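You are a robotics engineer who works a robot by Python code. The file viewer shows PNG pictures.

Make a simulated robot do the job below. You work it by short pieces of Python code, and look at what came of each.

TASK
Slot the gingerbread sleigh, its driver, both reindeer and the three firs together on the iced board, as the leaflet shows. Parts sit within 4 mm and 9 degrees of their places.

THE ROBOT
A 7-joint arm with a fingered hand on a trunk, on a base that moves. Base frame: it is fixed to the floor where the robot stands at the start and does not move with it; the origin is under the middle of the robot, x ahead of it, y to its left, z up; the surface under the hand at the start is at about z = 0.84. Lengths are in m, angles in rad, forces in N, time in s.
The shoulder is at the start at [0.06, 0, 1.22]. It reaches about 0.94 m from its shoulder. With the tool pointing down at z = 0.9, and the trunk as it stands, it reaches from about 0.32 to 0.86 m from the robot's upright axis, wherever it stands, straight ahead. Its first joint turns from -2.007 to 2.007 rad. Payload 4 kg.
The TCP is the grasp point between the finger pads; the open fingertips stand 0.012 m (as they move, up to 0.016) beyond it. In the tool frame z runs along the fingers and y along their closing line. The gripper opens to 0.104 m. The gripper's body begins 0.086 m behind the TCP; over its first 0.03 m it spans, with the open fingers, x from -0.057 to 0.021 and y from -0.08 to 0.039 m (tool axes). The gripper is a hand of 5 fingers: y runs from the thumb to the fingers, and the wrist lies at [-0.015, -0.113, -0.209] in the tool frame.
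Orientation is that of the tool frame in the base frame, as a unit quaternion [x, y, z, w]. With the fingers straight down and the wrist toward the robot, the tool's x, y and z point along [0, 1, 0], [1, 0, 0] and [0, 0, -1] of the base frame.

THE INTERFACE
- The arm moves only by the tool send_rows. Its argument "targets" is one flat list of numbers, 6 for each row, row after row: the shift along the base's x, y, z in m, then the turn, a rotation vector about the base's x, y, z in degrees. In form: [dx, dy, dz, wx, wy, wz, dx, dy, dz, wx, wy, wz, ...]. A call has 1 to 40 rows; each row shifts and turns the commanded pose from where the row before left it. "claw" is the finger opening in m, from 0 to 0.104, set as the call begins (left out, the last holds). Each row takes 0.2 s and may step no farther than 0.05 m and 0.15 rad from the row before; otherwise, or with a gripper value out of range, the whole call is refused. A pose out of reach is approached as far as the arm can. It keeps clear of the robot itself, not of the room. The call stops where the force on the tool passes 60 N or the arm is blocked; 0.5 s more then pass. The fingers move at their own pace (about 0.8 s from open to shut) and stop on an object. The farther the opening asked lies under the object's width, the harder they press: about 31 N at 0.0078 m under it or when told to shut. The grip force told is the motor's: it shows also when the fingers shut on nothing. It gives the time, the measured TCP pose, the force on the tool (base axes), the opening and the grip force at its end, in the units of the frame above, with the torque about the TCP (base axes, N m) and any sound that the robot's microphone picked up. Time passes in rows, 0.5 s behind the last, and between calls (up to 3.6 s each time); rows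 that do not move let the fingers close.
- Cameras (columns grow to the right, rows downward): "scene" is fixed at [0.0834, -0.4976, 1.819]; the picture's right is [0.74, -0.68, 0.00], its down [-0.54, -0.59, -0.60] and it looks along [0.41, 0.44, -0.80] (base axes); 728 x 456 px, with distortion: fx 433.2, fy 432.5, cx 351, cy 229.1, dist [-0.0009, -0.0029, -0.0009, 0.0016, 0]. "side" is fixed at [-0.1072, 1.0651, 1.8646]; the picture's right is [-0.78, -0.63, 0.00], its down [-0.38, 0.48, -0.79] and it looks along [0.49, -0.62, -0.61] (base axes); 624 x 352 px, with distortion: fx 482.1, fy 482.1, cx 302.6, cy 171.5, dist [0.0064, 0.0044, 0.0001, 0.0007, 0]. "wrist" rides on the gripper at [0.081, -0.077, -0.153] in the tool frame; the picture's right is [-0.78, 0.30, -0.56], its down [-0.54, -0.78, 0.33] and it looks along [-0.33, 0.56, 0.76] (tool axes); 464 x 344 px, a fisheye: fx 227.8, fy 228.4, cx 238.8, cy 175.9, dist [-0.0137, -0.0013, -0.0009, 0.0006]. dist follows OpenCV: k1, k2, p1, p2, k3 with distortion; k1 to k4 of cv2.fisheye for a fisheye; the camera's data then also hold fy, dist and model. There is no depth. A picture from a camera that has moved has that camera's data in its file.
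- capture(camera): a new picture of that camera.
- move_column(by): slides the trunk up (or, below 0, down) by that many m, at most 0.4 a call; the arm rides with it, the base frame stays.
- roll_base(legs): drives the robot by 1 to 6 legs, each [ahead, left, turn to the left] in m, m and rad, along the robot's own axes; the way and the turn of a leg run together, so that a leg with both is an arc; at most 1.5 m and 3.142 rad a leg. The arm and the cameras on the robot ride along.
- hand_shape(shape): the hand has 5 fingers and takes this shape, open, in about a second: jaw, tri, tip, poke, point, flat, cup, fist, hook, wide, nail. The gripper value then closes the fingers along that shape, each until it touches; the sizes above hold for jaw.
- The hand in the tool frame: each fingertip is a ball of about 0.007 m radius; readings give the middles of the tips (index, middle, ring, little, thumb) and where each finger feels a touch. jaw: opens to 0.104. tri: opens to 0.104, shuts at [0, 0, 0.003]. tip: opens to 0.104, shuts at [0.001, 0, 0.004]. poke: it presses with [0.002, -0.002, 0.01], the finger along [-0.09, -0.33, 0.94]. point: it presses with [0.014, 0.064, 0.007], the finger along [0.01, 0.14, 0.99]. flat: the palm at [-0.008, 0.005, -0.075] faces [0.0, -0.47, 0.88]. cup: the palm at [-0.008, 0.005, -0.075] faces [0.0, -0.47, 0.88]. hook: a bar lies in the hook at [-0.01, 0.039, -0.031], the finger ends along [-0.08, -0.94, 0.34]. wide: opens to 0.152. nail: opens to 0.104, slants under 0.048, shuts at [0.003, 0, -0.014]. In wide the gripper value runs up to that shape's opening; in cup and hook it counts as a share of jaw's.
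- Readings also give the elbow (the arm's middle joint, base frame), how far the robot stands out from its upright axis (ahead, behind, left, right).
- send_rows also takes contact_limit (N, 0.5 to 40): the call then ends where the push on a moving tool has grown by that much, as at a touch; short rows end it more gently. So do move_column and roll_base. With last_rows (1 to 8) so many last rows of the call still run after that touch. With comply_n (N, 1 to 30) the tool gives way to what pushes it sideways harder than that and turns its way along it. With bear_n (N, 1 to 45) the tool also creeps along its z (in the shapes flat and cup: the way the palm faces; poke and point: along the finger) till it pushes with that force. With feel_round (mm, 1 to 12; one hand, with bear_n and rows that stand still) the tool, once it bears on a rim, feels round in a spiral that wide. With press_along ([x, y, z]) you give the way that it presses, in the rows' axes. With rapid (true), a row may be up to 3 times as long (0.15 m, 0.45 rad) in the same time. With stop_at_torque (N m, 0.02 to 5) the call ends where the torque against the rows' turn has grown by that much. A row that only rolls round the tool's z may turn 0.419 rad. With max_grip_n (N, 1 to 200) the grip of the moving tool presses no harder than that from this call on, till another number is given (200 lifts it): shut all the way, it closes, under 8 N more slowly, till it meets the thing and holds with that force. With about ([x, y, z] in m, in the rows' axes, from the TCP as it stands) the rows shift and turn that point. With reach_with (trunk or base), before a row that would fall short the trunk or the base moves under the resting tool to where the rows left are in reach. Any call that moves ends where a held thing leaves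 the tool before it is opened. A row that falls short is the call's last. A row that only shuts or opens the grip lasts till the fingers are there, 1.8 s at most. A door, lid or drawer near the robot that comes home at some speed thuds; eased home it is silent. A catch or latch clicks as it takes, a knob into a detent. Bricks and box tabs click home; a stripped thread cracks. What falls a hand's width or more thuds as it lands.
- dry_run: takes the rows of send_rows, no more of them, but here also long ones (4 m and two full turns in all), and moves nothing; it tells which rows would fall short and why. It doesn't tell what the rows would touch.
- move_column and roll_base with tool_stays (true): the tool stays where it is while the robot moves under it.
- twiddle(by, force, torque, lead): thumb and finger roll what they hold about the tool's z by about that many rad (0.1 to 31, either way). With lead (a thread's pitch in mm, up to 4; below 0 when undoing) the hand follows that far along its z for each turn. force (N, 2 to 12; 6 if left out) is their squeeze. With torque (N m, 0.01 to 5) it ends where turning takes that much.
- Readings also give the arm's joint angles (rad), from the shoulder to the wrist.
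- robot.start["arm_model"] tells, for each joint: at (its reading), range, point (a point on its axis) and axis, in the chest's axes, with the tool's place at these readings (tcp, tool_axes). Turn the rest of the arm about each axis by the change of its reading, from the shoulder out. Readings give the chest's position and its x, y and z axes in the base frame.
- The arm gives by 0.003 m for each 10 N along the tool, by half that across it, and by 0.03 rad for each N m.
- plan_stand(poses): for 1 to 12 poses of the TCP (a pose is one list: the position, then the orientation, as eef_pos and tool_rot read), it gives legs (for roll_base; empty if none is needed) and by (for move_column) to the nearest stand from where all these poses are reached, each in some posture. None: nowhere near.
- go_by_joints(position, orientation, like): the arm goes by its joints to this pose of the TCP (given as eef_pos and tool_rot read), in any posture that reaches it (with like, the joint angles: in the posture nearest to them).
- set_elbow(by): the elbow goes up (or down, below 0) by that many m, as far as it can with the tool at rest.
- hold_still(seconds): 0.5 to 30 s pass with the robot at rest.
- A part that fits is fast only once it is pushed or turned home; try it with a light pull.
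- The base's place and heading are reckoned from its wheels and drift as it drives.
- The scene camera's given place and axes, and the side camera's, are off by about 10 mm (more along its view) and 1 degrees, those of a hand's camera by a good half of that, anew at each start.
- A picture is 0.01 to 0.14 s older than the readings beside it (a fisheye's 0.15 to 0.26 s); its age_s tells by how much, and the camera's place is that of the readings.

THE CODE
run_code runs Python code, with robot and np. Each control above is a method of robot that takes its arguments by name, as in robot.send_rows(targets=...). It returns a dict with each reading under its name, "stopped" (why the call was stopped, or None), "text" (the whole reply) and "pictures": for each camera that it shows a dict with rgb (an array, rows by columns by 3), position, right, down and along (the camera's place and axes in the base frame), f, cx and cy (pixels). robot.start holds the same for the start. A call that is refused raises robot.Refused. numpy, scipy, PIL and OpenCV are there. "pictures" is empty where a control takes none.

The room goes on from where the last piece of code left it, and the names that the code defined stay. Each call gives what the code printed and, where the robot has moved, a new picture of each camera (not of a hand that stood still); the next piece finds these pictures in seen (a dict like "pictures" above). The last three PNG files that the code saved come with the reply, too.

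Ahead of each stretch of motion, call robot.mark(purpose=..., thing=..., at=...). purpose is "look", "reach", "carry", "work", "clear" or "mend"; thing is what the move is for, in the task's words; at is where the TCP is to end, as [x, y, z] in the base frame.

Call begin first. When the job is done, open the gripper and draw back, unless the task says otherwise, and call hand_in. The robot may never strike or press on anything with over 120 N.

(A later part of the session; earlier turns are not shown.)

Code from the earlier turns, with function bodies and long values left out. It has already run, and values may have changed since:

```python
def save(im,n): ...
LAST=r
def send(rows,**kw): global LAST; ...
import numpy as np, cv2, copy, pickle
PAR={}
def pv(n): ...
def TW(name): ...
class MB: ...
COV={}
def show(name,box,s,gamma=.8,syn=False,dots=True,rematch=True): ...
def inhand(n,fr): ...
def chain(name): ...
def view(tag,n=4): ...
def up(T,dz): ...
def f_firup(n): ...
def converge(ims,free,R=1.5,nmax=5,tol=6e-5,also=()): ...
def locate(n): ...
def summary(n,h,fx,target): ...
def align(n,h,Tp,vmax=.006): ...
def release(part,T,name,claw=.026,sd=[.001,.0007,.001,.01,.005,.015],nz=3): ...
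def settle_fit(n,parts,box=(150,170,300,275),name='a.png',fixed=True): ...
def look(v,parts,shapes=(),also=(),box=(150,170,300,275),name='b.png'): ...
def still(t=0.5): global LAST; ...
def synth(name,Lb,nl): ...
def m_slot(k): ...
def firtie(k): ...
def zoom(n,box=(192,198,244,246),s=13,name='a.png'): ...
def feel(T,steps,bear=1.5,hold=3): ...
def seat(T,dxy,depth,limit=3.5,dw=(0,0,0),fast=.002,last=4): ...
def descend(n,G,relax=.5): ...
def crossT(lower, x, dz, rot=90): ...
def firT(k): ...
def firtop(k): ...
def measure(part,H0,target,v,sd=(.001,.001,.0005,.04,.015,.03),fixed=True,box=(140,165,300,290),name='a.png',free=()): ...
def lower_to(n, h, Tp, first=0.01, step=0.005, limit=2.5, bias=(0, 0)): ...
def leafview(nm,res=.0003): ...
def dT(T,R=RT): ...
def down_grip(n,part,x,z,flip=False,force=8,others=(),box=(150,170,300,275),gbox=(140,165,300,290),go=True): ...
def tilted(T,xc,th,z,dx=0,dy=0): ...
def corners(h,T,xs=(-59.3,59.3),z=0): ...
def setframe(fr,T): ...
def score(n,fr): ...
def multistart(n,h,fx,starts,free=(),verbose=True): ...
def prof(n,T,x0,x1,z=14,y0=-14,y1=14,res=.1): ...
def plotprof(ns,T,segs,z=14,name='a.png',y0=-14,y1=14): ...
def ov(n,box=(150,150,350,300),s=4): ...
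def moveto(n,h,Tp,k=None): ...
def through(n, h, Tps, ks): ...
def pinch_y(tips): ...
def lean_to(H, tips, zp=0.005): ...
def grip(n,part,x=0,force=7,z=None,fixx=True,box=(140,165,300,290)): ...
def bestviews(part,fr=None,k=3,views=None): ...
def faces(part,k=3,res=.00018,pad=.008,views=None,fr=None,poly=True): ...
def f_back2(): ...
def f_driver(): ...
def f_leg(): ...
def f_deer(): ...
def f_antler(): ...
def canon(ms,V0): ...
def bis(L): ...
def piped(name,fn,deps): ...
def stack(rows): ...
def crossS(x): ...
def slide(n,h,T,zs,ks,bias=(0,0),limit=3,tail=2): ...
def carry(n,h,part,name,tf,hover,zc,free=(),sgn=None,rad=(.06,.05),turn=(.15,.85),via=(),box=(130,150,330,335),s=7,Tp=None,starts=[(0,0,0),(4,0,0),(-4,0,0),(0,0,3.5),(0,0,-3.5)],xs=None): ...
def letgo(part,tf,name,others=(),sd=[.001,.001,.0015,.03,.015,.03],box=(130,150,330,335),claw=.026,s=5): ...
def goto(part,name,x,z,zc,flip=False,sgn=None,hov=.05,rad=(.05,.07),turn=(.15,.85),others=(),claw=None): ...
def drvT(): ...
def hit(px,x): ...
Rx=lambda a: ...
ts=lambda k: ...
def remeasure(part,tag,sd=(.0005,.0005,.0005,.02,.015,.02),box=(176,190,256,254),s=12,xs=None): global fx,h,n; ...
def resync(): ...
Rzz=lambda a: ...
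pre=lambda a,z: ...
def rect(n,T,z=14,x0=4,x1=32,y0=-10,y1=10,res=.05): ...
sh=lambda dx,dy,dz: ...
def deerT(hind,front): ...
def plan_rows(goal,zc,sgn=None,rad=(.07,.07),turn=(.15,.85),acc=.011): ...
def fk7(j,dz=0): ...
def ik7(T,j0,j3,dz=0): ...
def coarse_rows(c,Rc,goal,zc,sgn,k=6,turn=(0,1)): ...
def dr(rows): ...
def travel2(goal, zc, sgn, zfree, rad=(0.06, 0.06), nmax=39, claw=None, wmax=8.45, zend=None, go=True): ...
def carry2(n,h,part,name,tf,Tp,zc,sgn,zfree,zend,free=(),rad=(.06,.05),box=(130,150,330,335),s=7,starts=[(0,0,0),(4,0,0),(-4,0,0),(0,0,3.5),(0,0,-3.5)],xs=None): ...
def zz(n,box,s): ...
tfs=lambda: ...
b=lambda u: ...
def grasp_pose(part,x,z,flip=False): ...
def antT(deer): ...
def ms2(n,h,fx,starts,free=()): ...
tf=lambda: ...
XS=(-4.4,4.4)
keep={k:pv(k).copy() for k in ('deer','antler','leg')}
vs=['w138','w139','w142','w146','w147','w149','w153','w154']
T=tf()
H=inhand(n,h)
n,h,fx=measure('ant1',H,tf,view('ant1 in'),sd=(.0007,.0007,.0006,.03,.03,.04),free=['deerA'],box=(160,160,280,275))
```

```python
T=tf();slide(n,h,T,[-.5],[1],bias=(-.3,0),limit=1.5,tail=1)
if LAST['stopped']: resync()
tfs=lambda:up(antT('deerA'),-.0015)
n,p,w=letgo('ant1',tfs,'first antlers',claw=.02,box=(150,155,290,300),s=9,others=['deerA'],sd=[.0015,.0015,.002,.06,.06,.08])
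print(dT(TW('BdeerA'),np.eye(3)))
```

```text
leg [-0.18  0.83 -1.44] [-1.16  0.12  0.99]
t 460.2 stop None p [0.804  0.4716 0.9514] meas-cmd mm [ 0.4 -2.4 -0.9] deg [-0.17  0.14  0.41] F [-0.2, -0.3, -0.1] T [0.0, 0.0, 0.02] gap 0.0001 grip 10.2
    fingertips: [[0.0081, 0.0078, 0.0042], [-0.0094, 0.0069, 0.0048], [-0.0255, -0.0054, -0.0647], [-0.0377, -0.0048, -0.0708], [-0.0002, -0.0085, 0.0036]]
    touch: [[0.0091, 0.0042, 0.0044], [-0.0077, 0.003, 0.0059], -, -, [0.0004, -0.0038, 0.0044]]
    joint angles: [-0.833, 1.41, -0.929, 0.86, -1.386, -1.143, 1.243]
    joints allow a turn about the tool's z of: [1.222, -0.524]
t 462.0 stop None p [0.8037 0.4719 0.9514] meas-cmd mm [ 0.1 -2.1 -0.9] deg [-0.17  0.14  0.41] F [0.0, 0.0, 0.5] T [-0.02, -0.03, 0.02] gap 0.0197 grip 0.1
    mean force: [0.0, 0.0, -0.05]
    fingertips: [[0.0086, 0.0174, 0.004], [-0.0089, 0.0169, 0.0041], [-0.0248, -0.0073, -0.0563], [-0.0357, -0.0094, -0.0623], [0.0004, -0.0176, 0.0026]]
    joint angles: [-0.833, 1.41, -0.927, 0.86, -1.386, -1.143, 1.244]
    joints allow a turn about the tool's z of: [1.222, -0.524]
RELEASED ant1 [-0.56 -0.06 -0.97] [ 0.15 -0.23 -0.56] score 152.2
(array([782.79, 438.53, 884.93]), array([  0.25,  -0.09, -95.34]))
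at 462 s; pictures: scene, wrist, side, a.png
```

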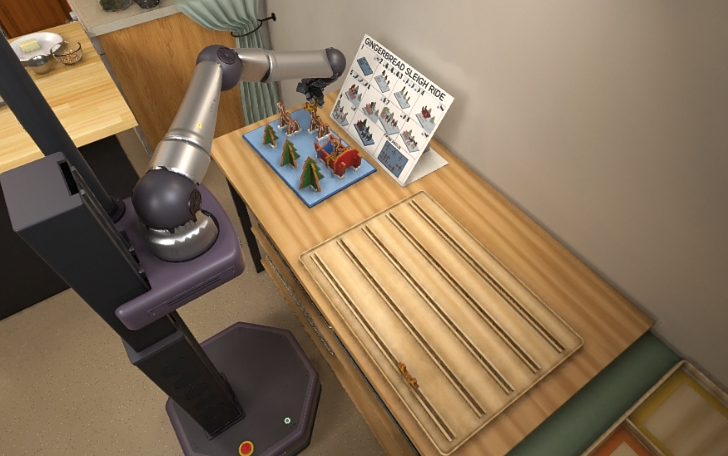

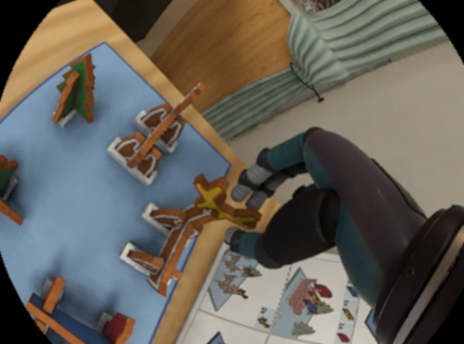

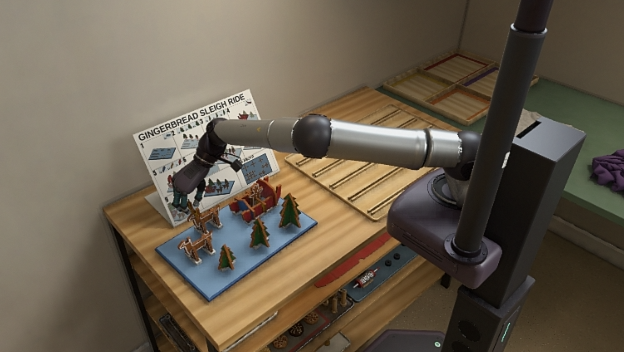

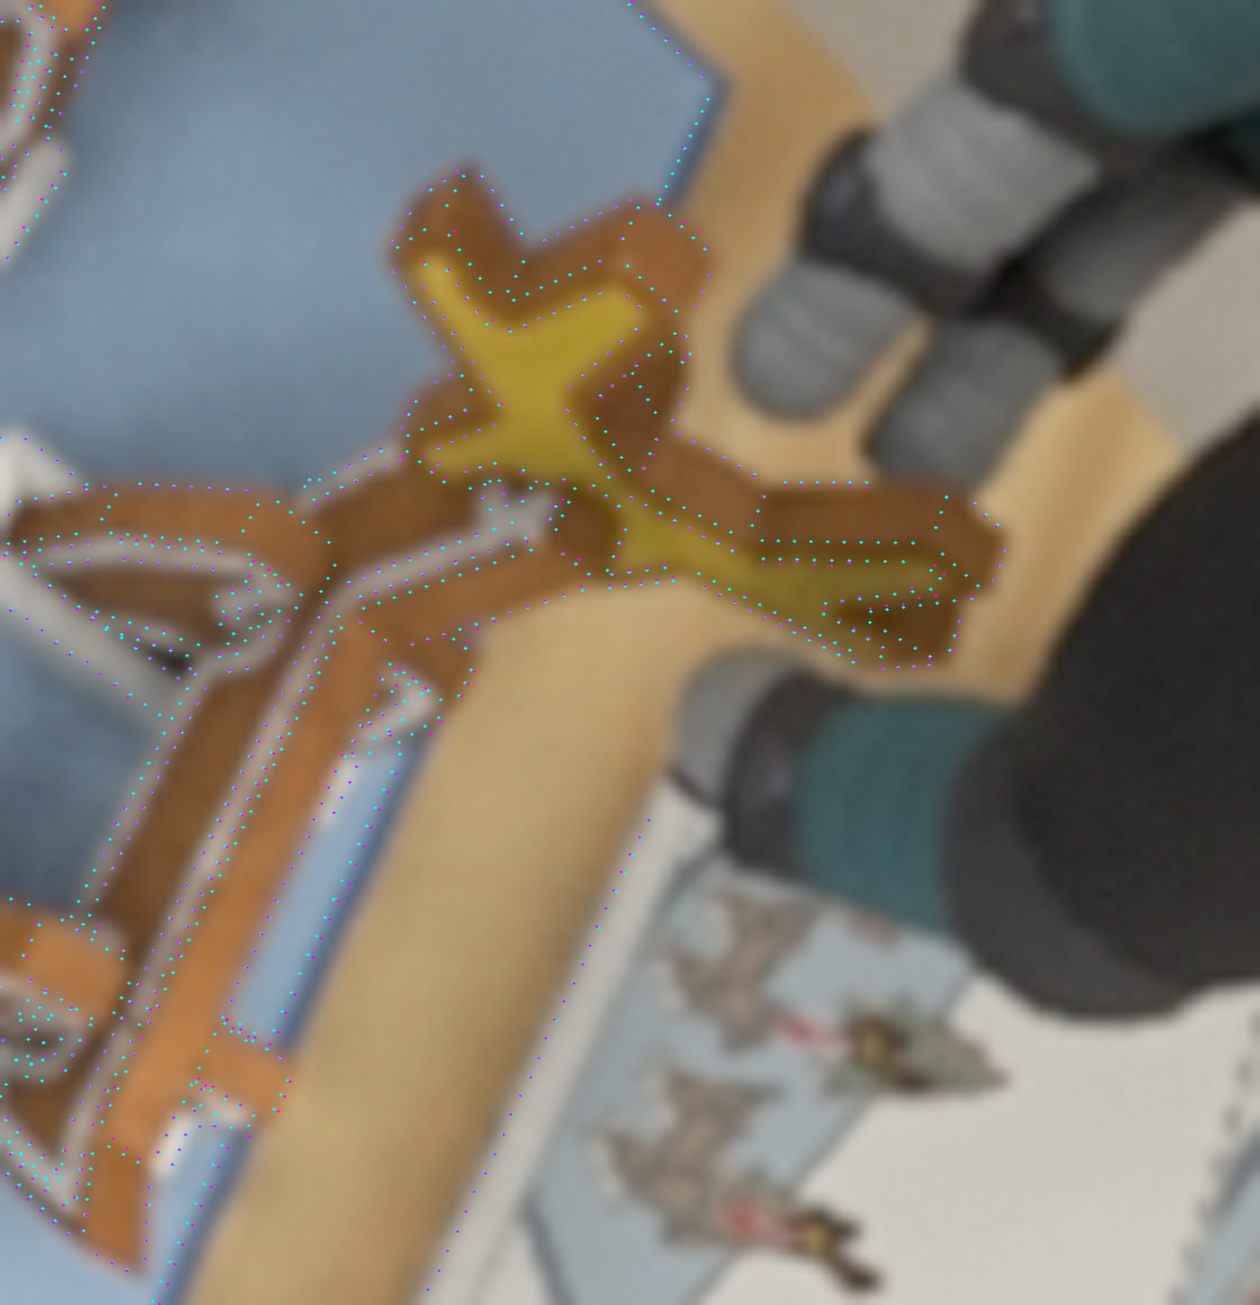

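```python
n=goto('ant2','second antlers',-.020,.0255,1.045,sgn=-1,rad=(.05,.08),claw=.024)
```

```text
rows 30
t 469.3 stop None p [ 0.381  -0.3469  0.9269] meas-cmd mm [-1.2 -0.4 -0.7] deg [-0.12  0.1   0.72] F [0.4, -0.2, 0.3] T [-0.01, -0.02, -0.02] gap 0.023 grip 0.1
    mean force: [0.15, 0.24, -0.14]
    fingertips: [[0.0094, 0.0198, 0.0045], [-0.0092, 0.0186, 0.0037], [-0.0251, -0.0075, -0.0553], [-0.0357, -0.0094, -0.0623], [0.0002, -0.0203, 0.0034]]
    joint angles: [0.496, 1.337, -1.086, 1.686, -1.138, -1.356, 0.792]
    joints allow a turn about the tool's z of: [4.363, -4.887]
w157 tray:1625/0.20 antler:131/0.21
true-cmd (array([-1.57, -1.23, -1.84]), array([-0.03,  0.05,  0.7 ]))
Tant2 [-0.1 -0.   0.   1.3  0.   0.3] +- [0.5 0.1 0.  3.5 0.  2.1]
at 469 s; pictures: scene, wrist, side, b.png
```

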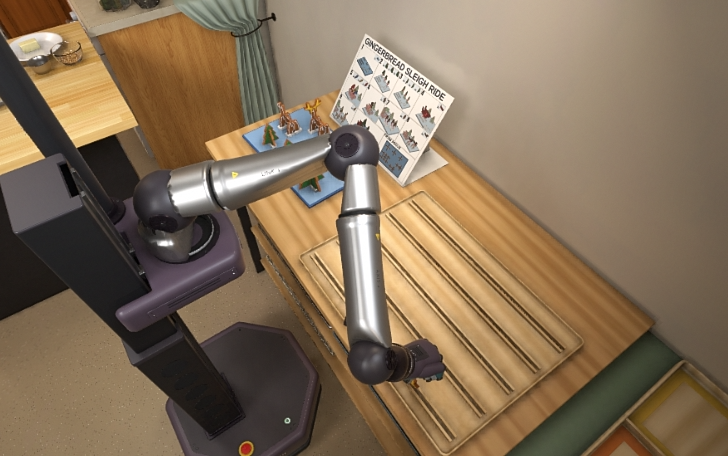

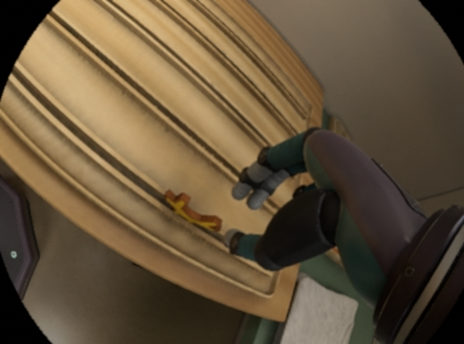

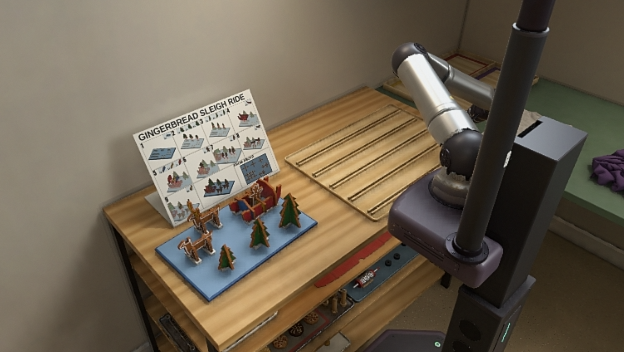

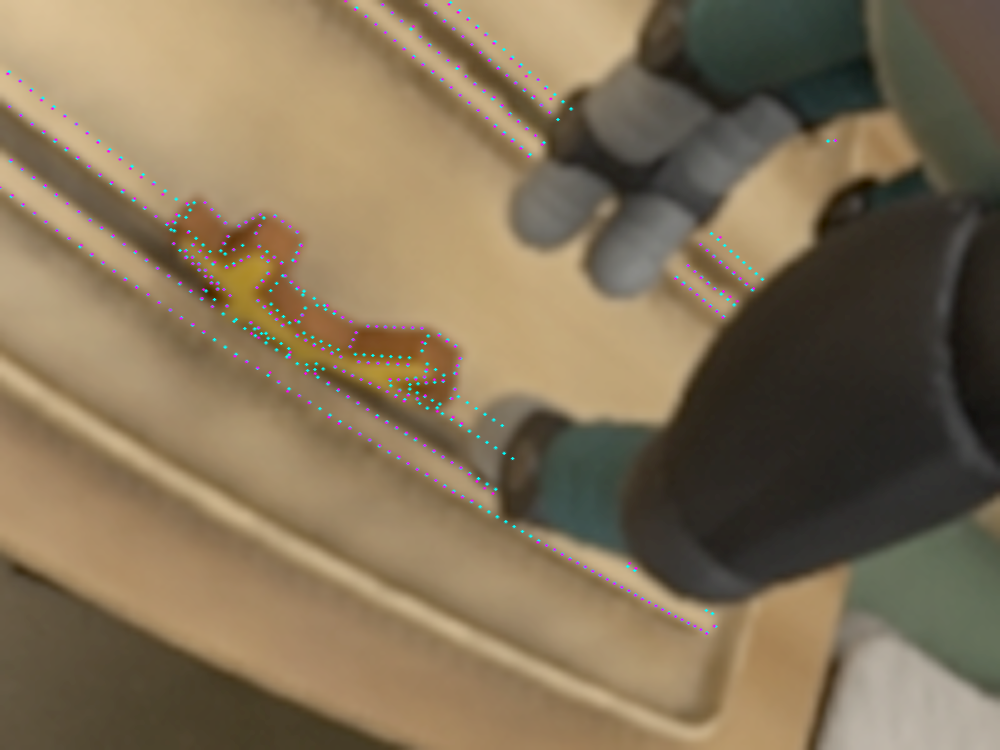

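```python
n,h,fx=down_grip(n,'ant2',-.020,.0255,force=10,box=(150,160,300,275),gbox=(160,160,290,275))
if h:
    key=chain(h)[-1];PAR[key]['sd'][:]=[.0015,.0015,.0015,.12,.08,.12]
    ms2(n,h,fx,[(a,b,c) for a in (-4,0,4) for b in (0,3) for c in (-3,0,3)]);summary(n,h,fx,None);save(show(n,(160,160,290,275),9,gamma=.7,rematch=False),'a.png')
```

```text
down [  0.1  -0.1 -48.7] [ 0.03 -0.05 -0.7 ]
t 470.6 stop None p [ 0.3831 -0.344   0.8766] meas-cmd mm [ 0.9  2.7 -2.4] deg [0.32 0.04 0.45] F [-0.1, -0.7, -0.7] T [0.01, 0.01, 0.0] gap 0.023 grip 0.1
    mean force: [0.19, -0.36, -0.28]
    fingertips: [[0.0094, 0.0198, 0.0045], [-0.0092, 0.0186, 0.0037], [-0.0251, -0.0075, -0.0553], [-0.0357, -0.0094, -0.0623], [0.0002, -0.0203, 0.0034]]
    joint angles: [0.525, 1.417, -1.005, 1.646, -1.061, -1.304, 0.754]
    joints allow a turn about the tool's z of: [4.363, -4.363]
w158 tray:1424/0.24 antler:147/0.36
true-cmd (array([ 0.31,  0.89, -0.94]), array([0.4 , 0.02, 0.46]))
Tant2 [-0.9 -0.2  0.  -5.   0.   0.8] +- [0.4 0.1 0.  3.2 0.  1.9]
grip point in tool [-2.9 -1.5  4.9] [-0.46  7.6  -0.24]
shift [-1.9 -2.5 -0.9]
t 472.4 stop None p [ 0.3803 -0.3499  0.8766] meas-cmd mm [-0.1 -0.7 -1.4] deg [0.24 0.14 0.52] F [1.3, -0.3, -0.2] T [-0.01, -0.04, 0.02] gap 0.0032 grip 10.2
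    mean force: [0.33, -0.13, 0.06]
    fingertips: [[0.0086, 0.0077, 0.0033], [-0.0084, 0.0076, 0.0044], [-0.0249, -0.0073, -0.0609], [-0.0362, -0.0077, -0.0668], [-0.0003, -0.0095, 0.0036]]
    touch: [[0.009, 0.0029, 0.0034], [-0.0082, 0.0028, 0.0038], -, -, [-0.0001, -0.0046, 0.0028]]
    joint angles: [0.538, 1.422, -1.005, 1.634, -1.063, -1.306, 0.754]
    joints allow a turn about the tool's z of: [4.363, -4.363]
w159 tray:1412/0.23 antler:97/0.32
held (array([23.48,  0.26, 25.1 ]), array([-0.37,  6.66,  0.92])) +- [0.3 0.2 0.3 6.2 4.9 4.9]
tips in part [[-12.1, -7.8, 23.3], [-29.1, -8.0, 24.2], [-21.3, 9.2, 24.2]]
true-cmd (array([-0.25, -0.66, -2.41]), array([ 0.33, -0.1 ,  0.47]))
(4, 0, 3) 82.4 (array([23.57,  0.17, 24.59]), array([-0.7 ,  6.55,  0.97]))
(4, 0, -3) 81.9 (array([23.58,  0.14, 24.58]), array([-0.65,  6.6 ,  1.05]))
(0, 3, 0) 80.8 (array([23.58,  0.13, 24.5 ]), array([-0.64,  6.54,  0.99]))
(0, 3, 3) 80.5 (array([23.51,  0.23, 24.66]), array([-0.69,  6.52,  0.93]))
(0, 0, 3) 80.3 (array([23.6 ,  0.11, 24.58]), array([-0.59,  6.58,  0.99]))
w159 tray:1412/0.23 antler:95/0.26
held (array([23.57,  0.04, 24.59]), array([-0.52,  6.55,  1.12])) +- [0.3 0.2 0.4 6.1 5.4 5. ]
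tips in part [[-12.3, -8.1, 22.8], [-29.3, -8.4, 23.6], [-21.5, 8.9, 23.7]]
true-cmd (array([-0.22, -0.69, -2.41]), array([ 0.33, -0.09,  0.48]))
at 472 s; pictures: scene, wrist, side, a.png
```

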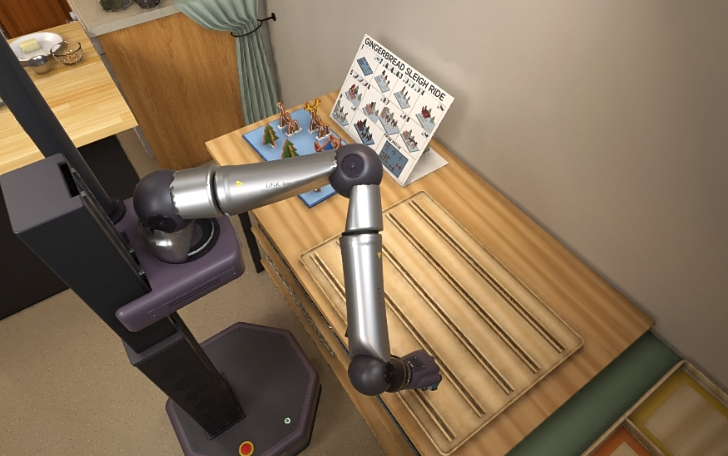

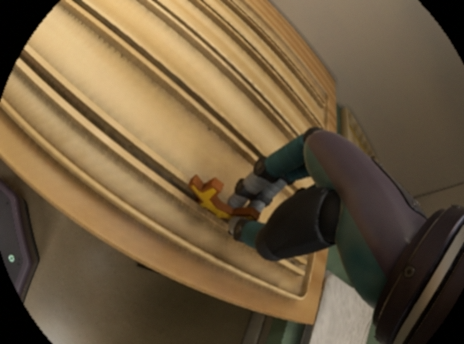

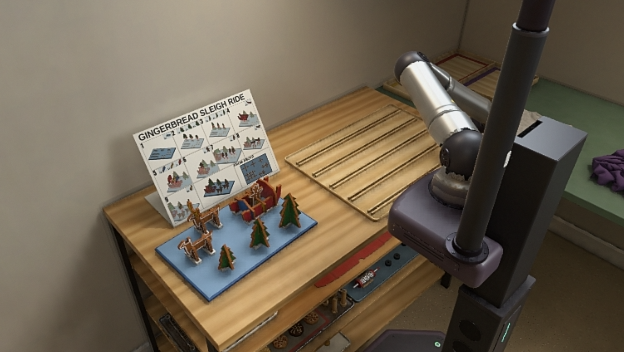

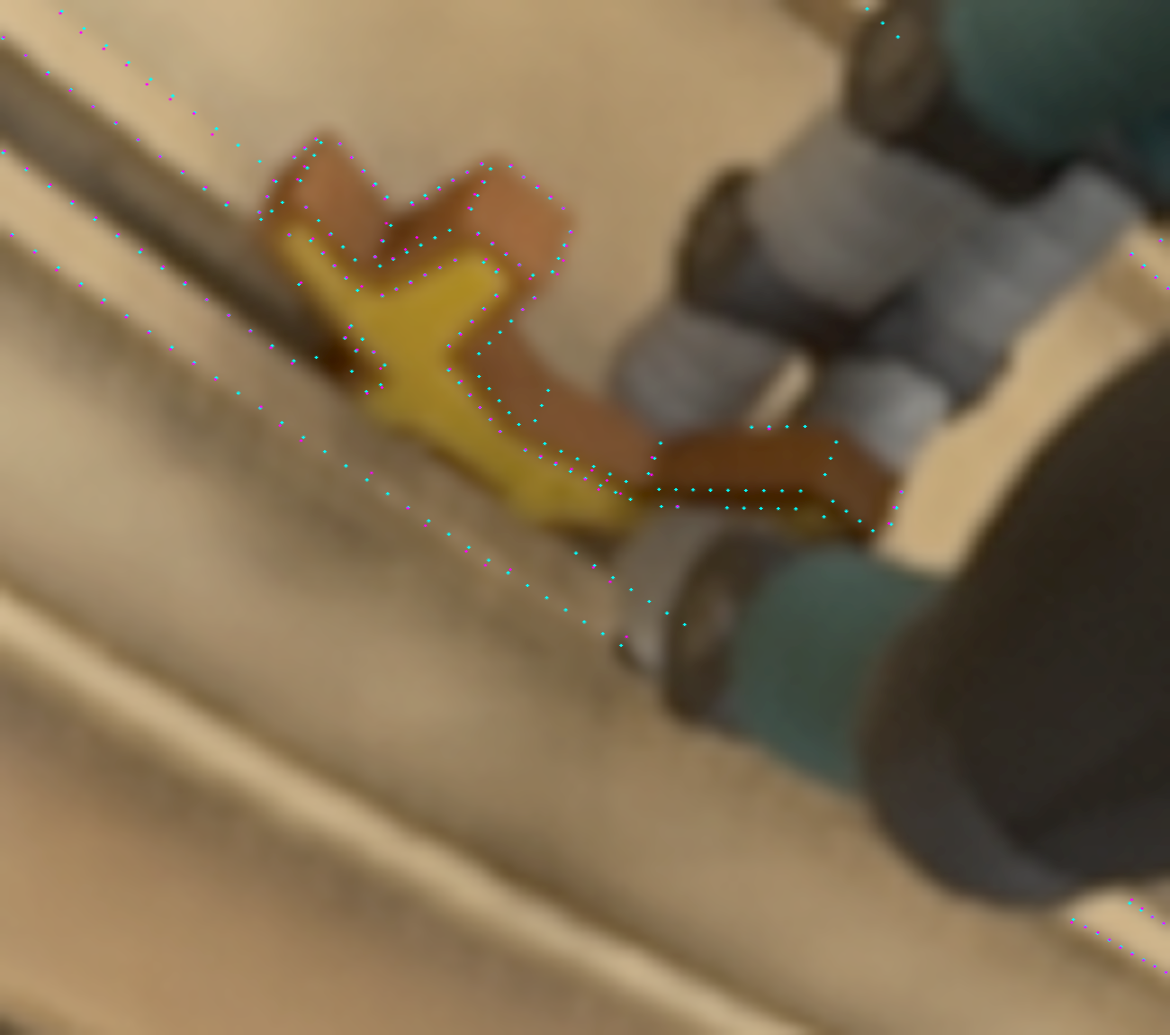

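```python
tf=lambda:up(antT('deerB'),-.0024)
n,h,fx=carry(n,h,'ant2','second antlers',tf,.032,1.045,sgn=+1,rad=(.07,.05),free=['deerB'],xs=XS,box=(140,150,300,300),s=8,starts=[(0,0,0),(4,0,0),(-4,0,0),(0,0,3.5),(0,0,-3.5),(0,3,0),(0,-3,0),(4,0,3.5),(4,0,-3.5)])
```

```text
[0.7418 0.5596 0.9841] [ 0.7  1.4 95.6]
rows 33
t 480.3 stop None p [0.7426 0.5618 0.9828] meas-cmd mm [-0.5  1.5 -1.8] deg [-0.28  0.05  0.38] F [-0.2, 0.9, -0.1] T [-0.01, -0.02, -0.01] gap 0.0013 grip 10.2
    mean force: [-0.21, -0.14, -0.18]
    fingertips: [[0.0086, 0.0077, 0.0033], [-0.0084, 0.0076, 0.0044], [-0.0255, -0.0051, -0.0654], [-0.0367, -0.0052, -0.0708], [-0.0003, -0.0095, 0.0036]]
    touch: [[0.0092, 0.0025, 0.0044], [-0.0087, 0.0035, 0.0039], -, -, [0.0001, -0.0045, 0.0032]]
    joint angles: [-1.042, 1.356, -0.998, 0.906, -1.442, -1.127, 1.484]
    joints allow a turn about the tool's z of: [1.222, -0.524]
(0, 0, 0) 98.8 (array([23.43, -1.84, 24.16]), array([ 2.44,  7.66, -0.27]))
(4, 0, 0) 101.5 (array([23.4 , -1.81, 24.27]), array([ 2.53,  7.69, -0.33]))
(-4, 0, 0) 96.9 (array([23.45, -1.83, 24.15]), array([ 2.41,  7.71, -0.32]))
(0, 0, 3.5) 100.3 (array([23.41, -1.83, 24.21]), array([ 2.5 ,  7.66, -0.33]))
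(0, 0, -3.5) 103.8 (array([23.45, -1.86, 24.21]), array([ 2.55,  7.65, -0.37]))
(0, 3, 0) 99.4 (array([23.41, -1.82, 24.31]), array([ 2.55,  7.71, -0.32]))
(0, -3, 0) 98.2 (array([23.39, -1.79, 24.21]), array([ 2.42,  7.61, -0.22]))
(4, 0, 3.5) 100.8 (array([23.33, -1.76, 24.42]), array([ 2.58,  7.57, -0.23]))
(4, 0, -3.5) 100.2 (array([23.42, -1.83, 24.18]), array([ 2.43,  7.64, -0.26]))
w160 board:154/0.28 leaf:75/0.13 s_firM:7/0.65 s_firS:23/0.26 s_dAh:14/0.39 s_dAf:29/0.63 s_dBh:39/0.38 s_dBf:31/0.51 firMlo:23/0.43 firSlo:74/0.42 firMup:20/0.61 firSup:67/0.61 leg:4/0.47 leg:23/0.77 leg:39/0.53 leg:55/0.70 deer:142/0.31 deer:194/0.26 antler:63/0.46 antler:126/0.24
w160scene antler:20/0.18
w160side antler:10/0.16
held (array([23.3 , -1.72, 24.62]), array([ 2.61,  7.69, -0.25])) +- [0.2 0.2 0.4 4.6 3.5 3.4]
tips in part [[-11.7, -8.3, 23.5], [-28.7, -8.2, 24.7], [-20.6, 8.9, 23.6]]
PART IN TARGET (array([-1.82, -0.7 , 33.1 ]), array([ 3.52, -1.22,  1.97]))
true-cmd (array([ 0.51,  1.13, -0.35]), array([-0.26, -0.06,  0.49]))
BdeerB [-0.1 -0.2 -1.3  6.9  0.8 10.2] +- [0.2 0.1 0.3 3.  4.8 2. ]
corners in target [[-6.21, -0.85, 33.01], [2.58, -0.56, 33.2]]
at 480 s; pictures: scene, wrist, side, a.png
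```

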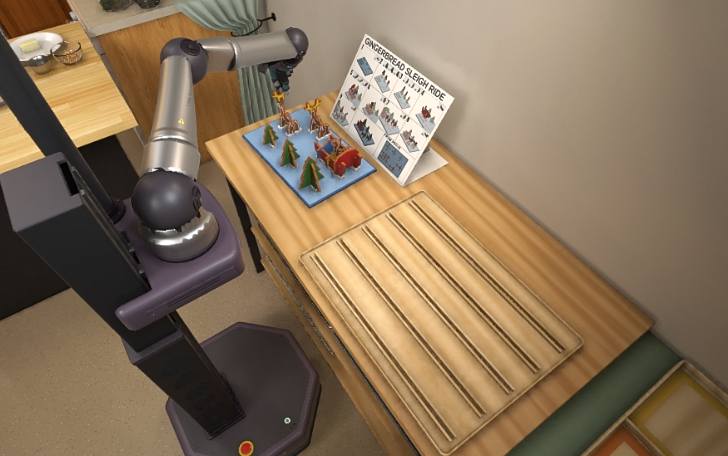

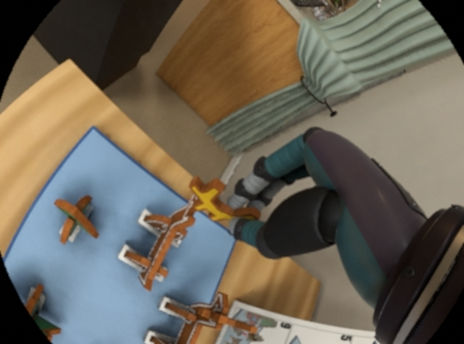

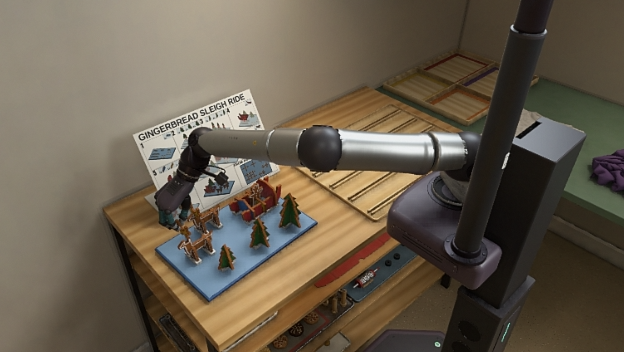

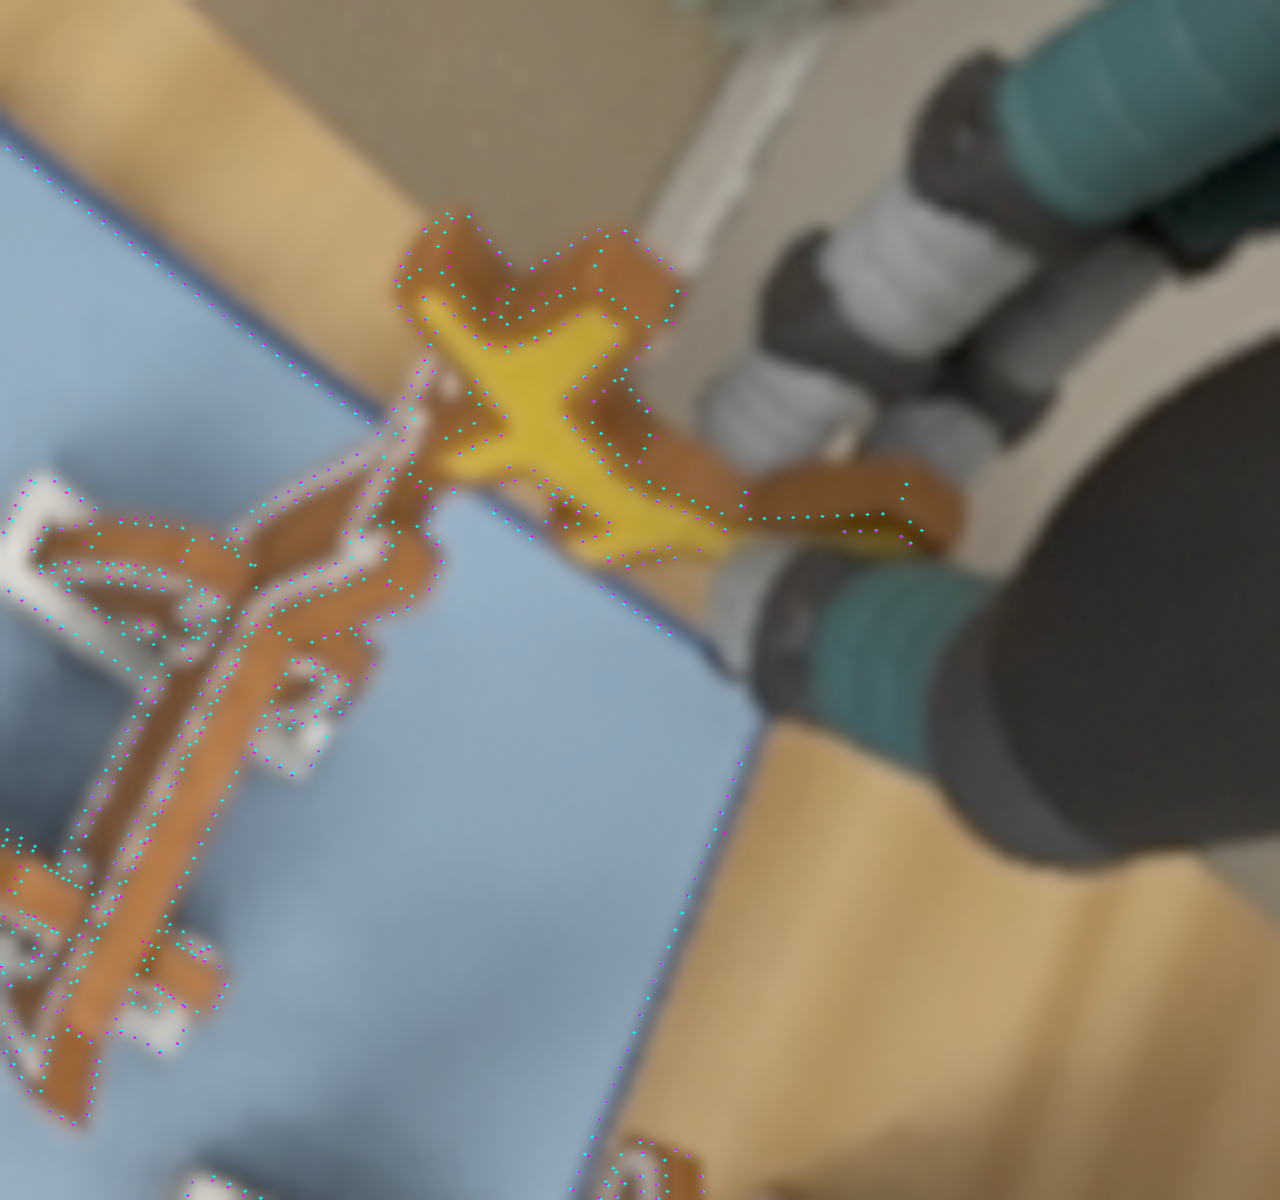

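```python
T=tf();lower_to(n,h,up(T,.0148),first=.010,bias=(-.3,-.1),limit=2)
if LAST['stopped']: resync()
H=inhand(n,h);n,h,fx=measure('ant2',H,tf,view('ant2 low'),sd=(.0007,.0007,.0006,.03,.03,.04),free=['deerB'],box=(160,160,280,275));corners(h,tf(),XS,z=9.3)
```

```text
move [ -2.09  -2.74 -17.79] [ 3.4  -1.53 -1.95]
t 481.6 stop None p [0.7424 0.5569 0.966 ] meas-cmd mm [ 1.4 -0.6 -0.8] deg [-0.29  0.18  0.47] F [0.0, -0.1, -0.2] T [-0.02, 0.0, 0.01] gap 0.0013 grip 10.1
    mean force: [0.47, 0.2, -0.19]
    fingertips: [[0.0086, 0.0077, 0.0033], [-0.0084, 0.0076, 0.0044], [-0.0255, -0.0051, -0.0654], [-0.0367, -0.0052, -0.0708], [-0.0003, -0.0095, 0.0036]]
    touch: [[0.0096, 0.0033, 0.0045], [-0.0082, 0.0035, 0.0043], -, -, [0.0, -0.0042, 0.0033]]
    joint angles: [-1.052, 1.353, -0.951, 0.997, -1.356, -1.07, 1.375]
    joints allow a turn about the tool's z of: [1.047, -0.698]
w161 board:152/0.33 leaf:60/0.12 s_firM:6/0.52 s_firS:34/0.33 s_dAh:3/0.94 s_dAf:35/0.54 s_dBh:37/0.47 s_dBf:35/0.35 firMlo:15/0.24 firSlo:80/0.33 firSup:101/0.45 leg:28/0.50 leg:45/0.49 leg:64/0.84 deer:171/0.30 deer:199/0.23 antler:84/0.35 antler:123/0.24
w161scene antler:14/0.31
w161side antler:4/0.52
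held (array([23.45, -1.92, 24.54]), array([ 2.82,  7.88, -0.33])) +- [0.2 0.2 0.3 4.6 4.3 3.9]
tips in part [[-11.8, -8.4, 23.5], [-28.8, -8.2, 24.8], [-20.6, 8.8, 23.6]]
PART IN TARGET (array([-0.3 ,  2.75, 15.84]), array([-0.07, -0.23,  0.5 ]))
true-cmd (array([ 0.12, -1.23,  1.06]), array([-0.35, -0.08,  0.6 ]))
BdeerB [ 0.  -0.6 -0.6  7.7 -5.5  4.8] +- [0.1 0.1 0.3 2.9 4.1 2.1]
corners in target [[-4.74, 2.72, 25.13], [4.06, 2.8, 25.16]]
at 482 s; pictures: scene, wrist, side, a.png
```

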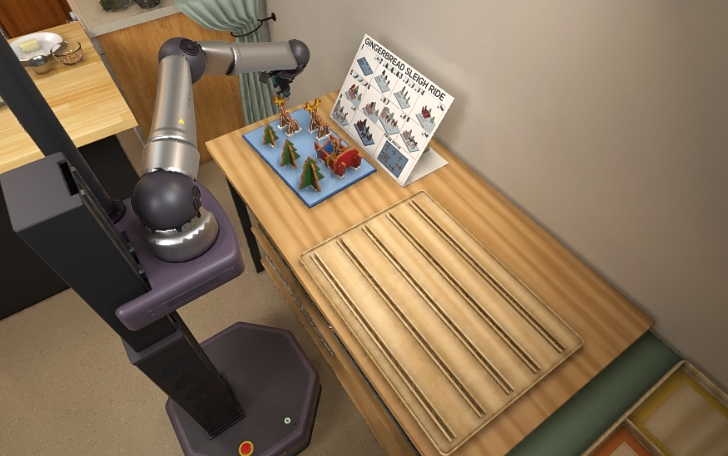

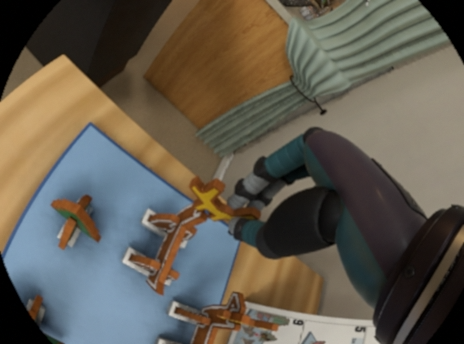

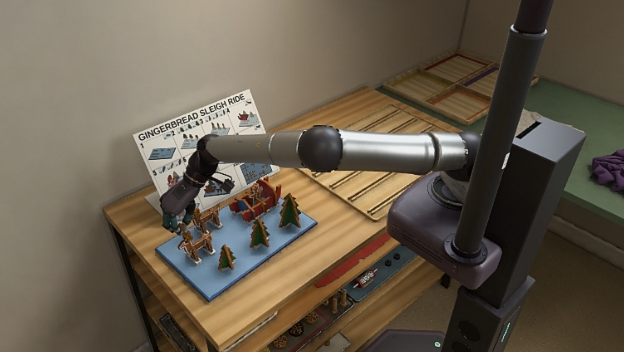

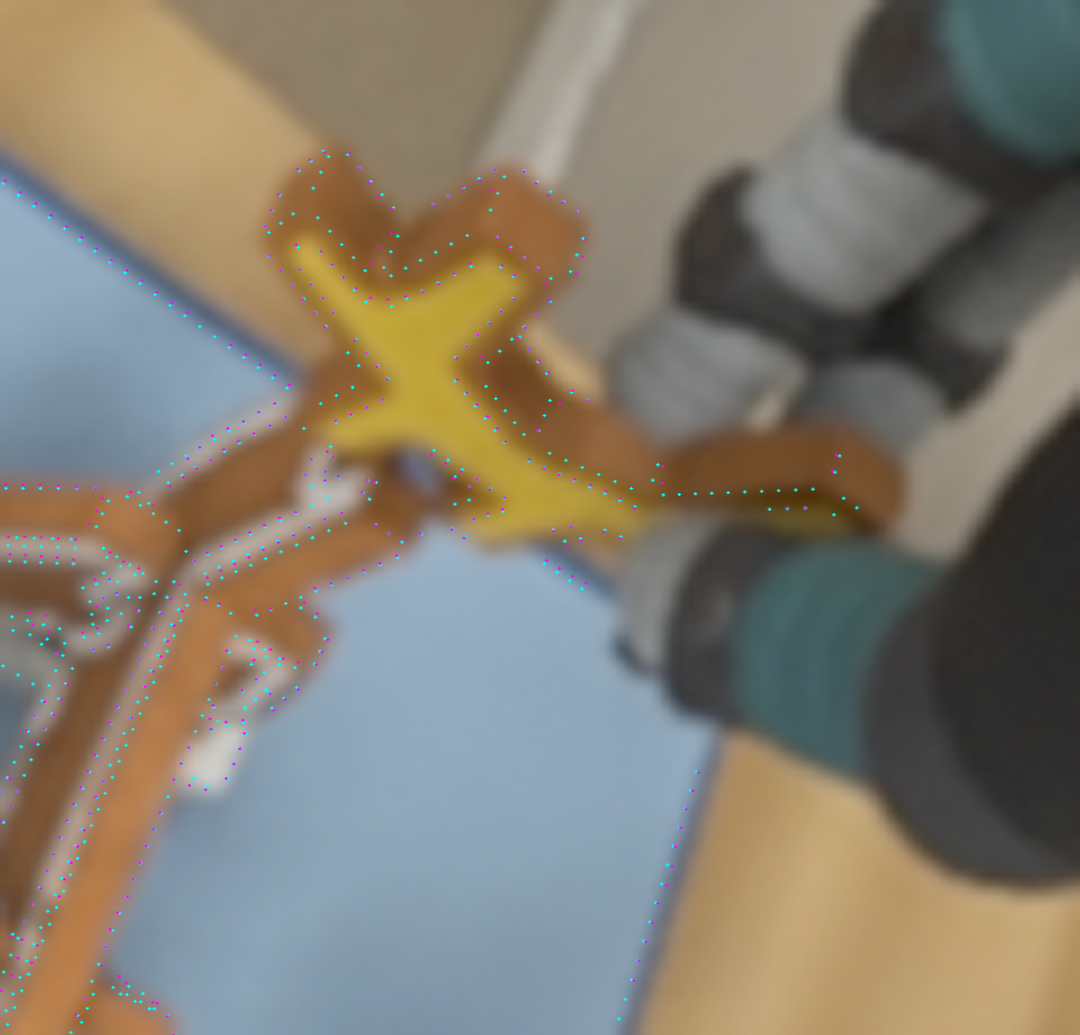

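```python
T=tf();slide(n,h,T,[12.3],[2],bias=(-.1,.7),limit=1.8,tail=1)
if LAST['stopped']: resync()
H=inhand(n,h);n,h,fx=measure('ant2',H,tf,view('ant2 low2'),sd=(.0007,.0007,.0006,.03,.03,.04),free=['deerB'],box=(160,160,280,275));corners(h,tf(),XS,z=9.3)
```

```text
leg [-0.1   1.91 -3.47] [-0.09 -0.23 -0.5 ]
t 482.6 stop None p [0.7418 0.5572 0.9633] meas-cmd mm [ 0.9 -2.2 -0. ] deg [0.05 0.18 0.52] F [0.6, 0.8, 0.3] T [0.0, 0.0, -0.01] gap 0.0013 grip 9.9
    fingertips: [[0.0086, 0.0077, 0.0033], [-0.0084, 0.0076, 0.0044], [-0.0255, -0.0051, -0.0654], [-0.0367, -0.0052, -0.0708], [-0.0003, -0.0095, 0.0036]]
    touch: [[0.0086, 0.0028, 0.004], [-0.0076, 0.0029, 0.0037], -, -, [-0.0001, -0.0039, 0.0036]]
    joint angles: [-1.052, 1.356, -0.946, 0.998, -1.346, -1.056, 1.37]
    joints allow a turn about the tool's z of: [1.047, -0.698]
w162 board:151/0.31 leaf:60/0.13 s_firM:3/0.34 s_firS:35/0.43 s_dAf:35/0.46 s_dBh:37/0.43 s_dBf:34/0.28 firMlo:13/0.31 firSlo:83/0.29 firSup:94/0.45 leg:39/0.47 leg:35/0.30 leg:68/0.77 deer:162/0.28 deer:227/0.24 antler:78/0.44 antler:126/0.20
w162scene antler:11/0.27
w162side antler:5/0.43
held (array([23.5 , -1.89, 24.59]), array([ 2.94,  8.08, -0.54])) +- [0.2 0.2 0.3 4.4 4.2 3.5]
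tips in part [[-11.8, -8.3, 23.6], [-28.8, -8.0, 24.9], [-20.6, 9.0, 23.7]]
PART IN TARGET (array([-0.48,  0.74, 13.15]), array([-0.42,  1.89,  0.06]))
true-cmd (array([ 1.94, -1.65,  1.68]), array([ 0.04, -0.15,  0.56]))
BdeerB [  0.1  -1.   -0.8 -28.1  -8.3   6.6] +- [0.1 0.1 0.2 2.7 4.  2.1]
corners in target [[-4.57, 0.8, 22.59], [4.22, 0.81, 22.3]]
at 483 s; pictures: scene, wrist, side, a.png
```

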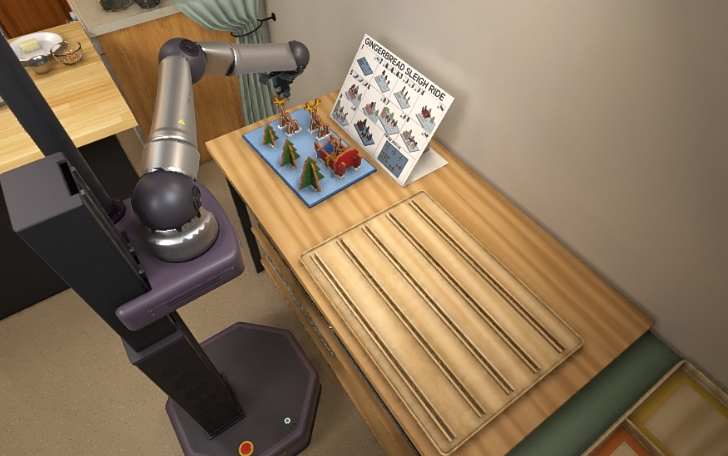

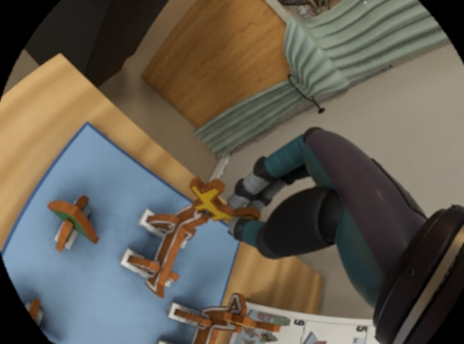

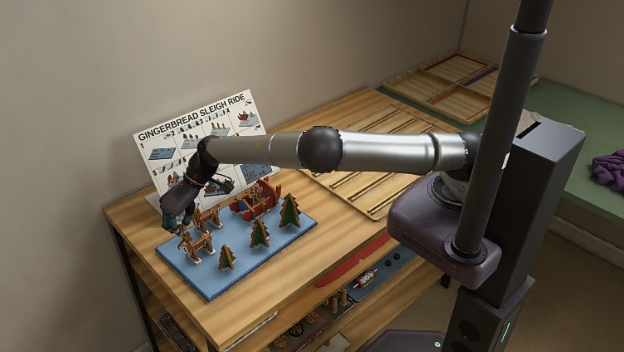

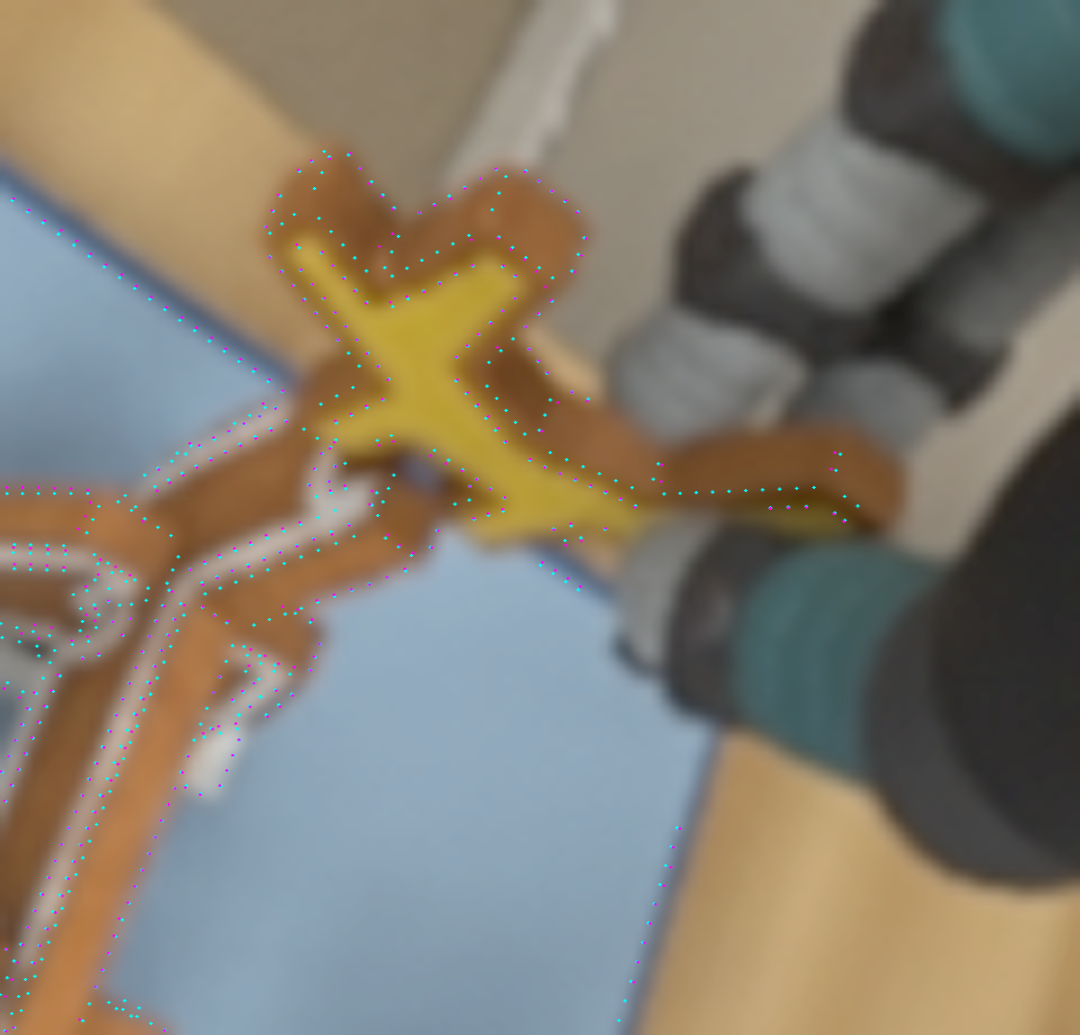

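```python
T=tf();Tc=TW(h);rows=through(n,h,[sh(1.5,-1.2,-1.0)],[2])+[np.zeros(6)]
r=send(rows)
H=inhand(n,h);n,h,fx=measure('ant2',H,tf,view('ant2 low3'),sd=(.0007,.0007,.0006,.03,.03,.04),free=['deerB'],box=(160,160,280,275));corners(h,tf(),XS,z=9.3)
```

```text
leg [-1.41  1.33 -0.97] [-0.  0.  0.]
t 483.3 stop None p [0.7401 0.5601 0.9618] meas-cmd mm [ 0.6 -0.7 -0.6] deg [0.05 0.29 0.52] F [-1.0, 0.0, 0.0] T [0.03, -0.01, 0.01] gap 0.0014 grip 9.7
    fingertips: [[0.0086, 0.0077, 0.0033], [-0.0084, 0.0076, 0.0044], [-0.0255, -0.0051, -0.0654], [-0.0367, -0.0052, -0.0708], [-0.0003, -0.0095, 0.0036]]
    touch: [[0.009, 0.003, 0.0048], [-0.0079, 0.0027, 0.0048], -, -, [-0.0002, -0.0043, 0.0032]]
    joint angles: [-1.056, 1.36, -0.946, 0.997, -1.346, -1.051, 1.372]
    joints allow a turn about the tool's z of: [1.047, -0.698]
w163 board:154/0.36 leaf:58/0.12 s_firM:2/0.80 s_firS:30/0.25 s_dAf:34/0.52 s_dBh:32/0.50 s_dBf:33/0.45 firMlo:9/0.49 firSlo:82/0.37 firSup:100/0.55 leg:32/0.43 leg:45/0.64 leg:62/0.92 deer:160/0.27 deer:209/0.27 antler:62/0.38 antler:123/0.18
w163scene antler:15/0.14
w163side antler:8/1.10
held (array([23.42, -1.99, 24.54]), array([ 2.99,  7.86, -0.48])) +- [0.2 0.2 0.3 4.5 3.8 3.4]
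tips in part [[-11.8, -8.4, 23.5], [-28.8, -8.2, 24.8], [-20.6, 8.9, 23.6]]
PART IN TARGET (array([-0.88, -0.33, 11.55]), array([-0.34, -0.14,  0.11]))
true-cmd (array([ 2.22, -1.37,  1.42]), array([ 0.06, -0.08,  0.59]))
BdeerB [-0.2 -0.6 -0.4 10.1 -7.5  5.2] +- [0.1 0.1 0.3 2.7 4.2 2.3]
corners in target [[-5.31, -0.28, 20.84], [3.49, -0.27, 20.86]]
at 483 s; pictures: scene, wrist, side, a.png
```

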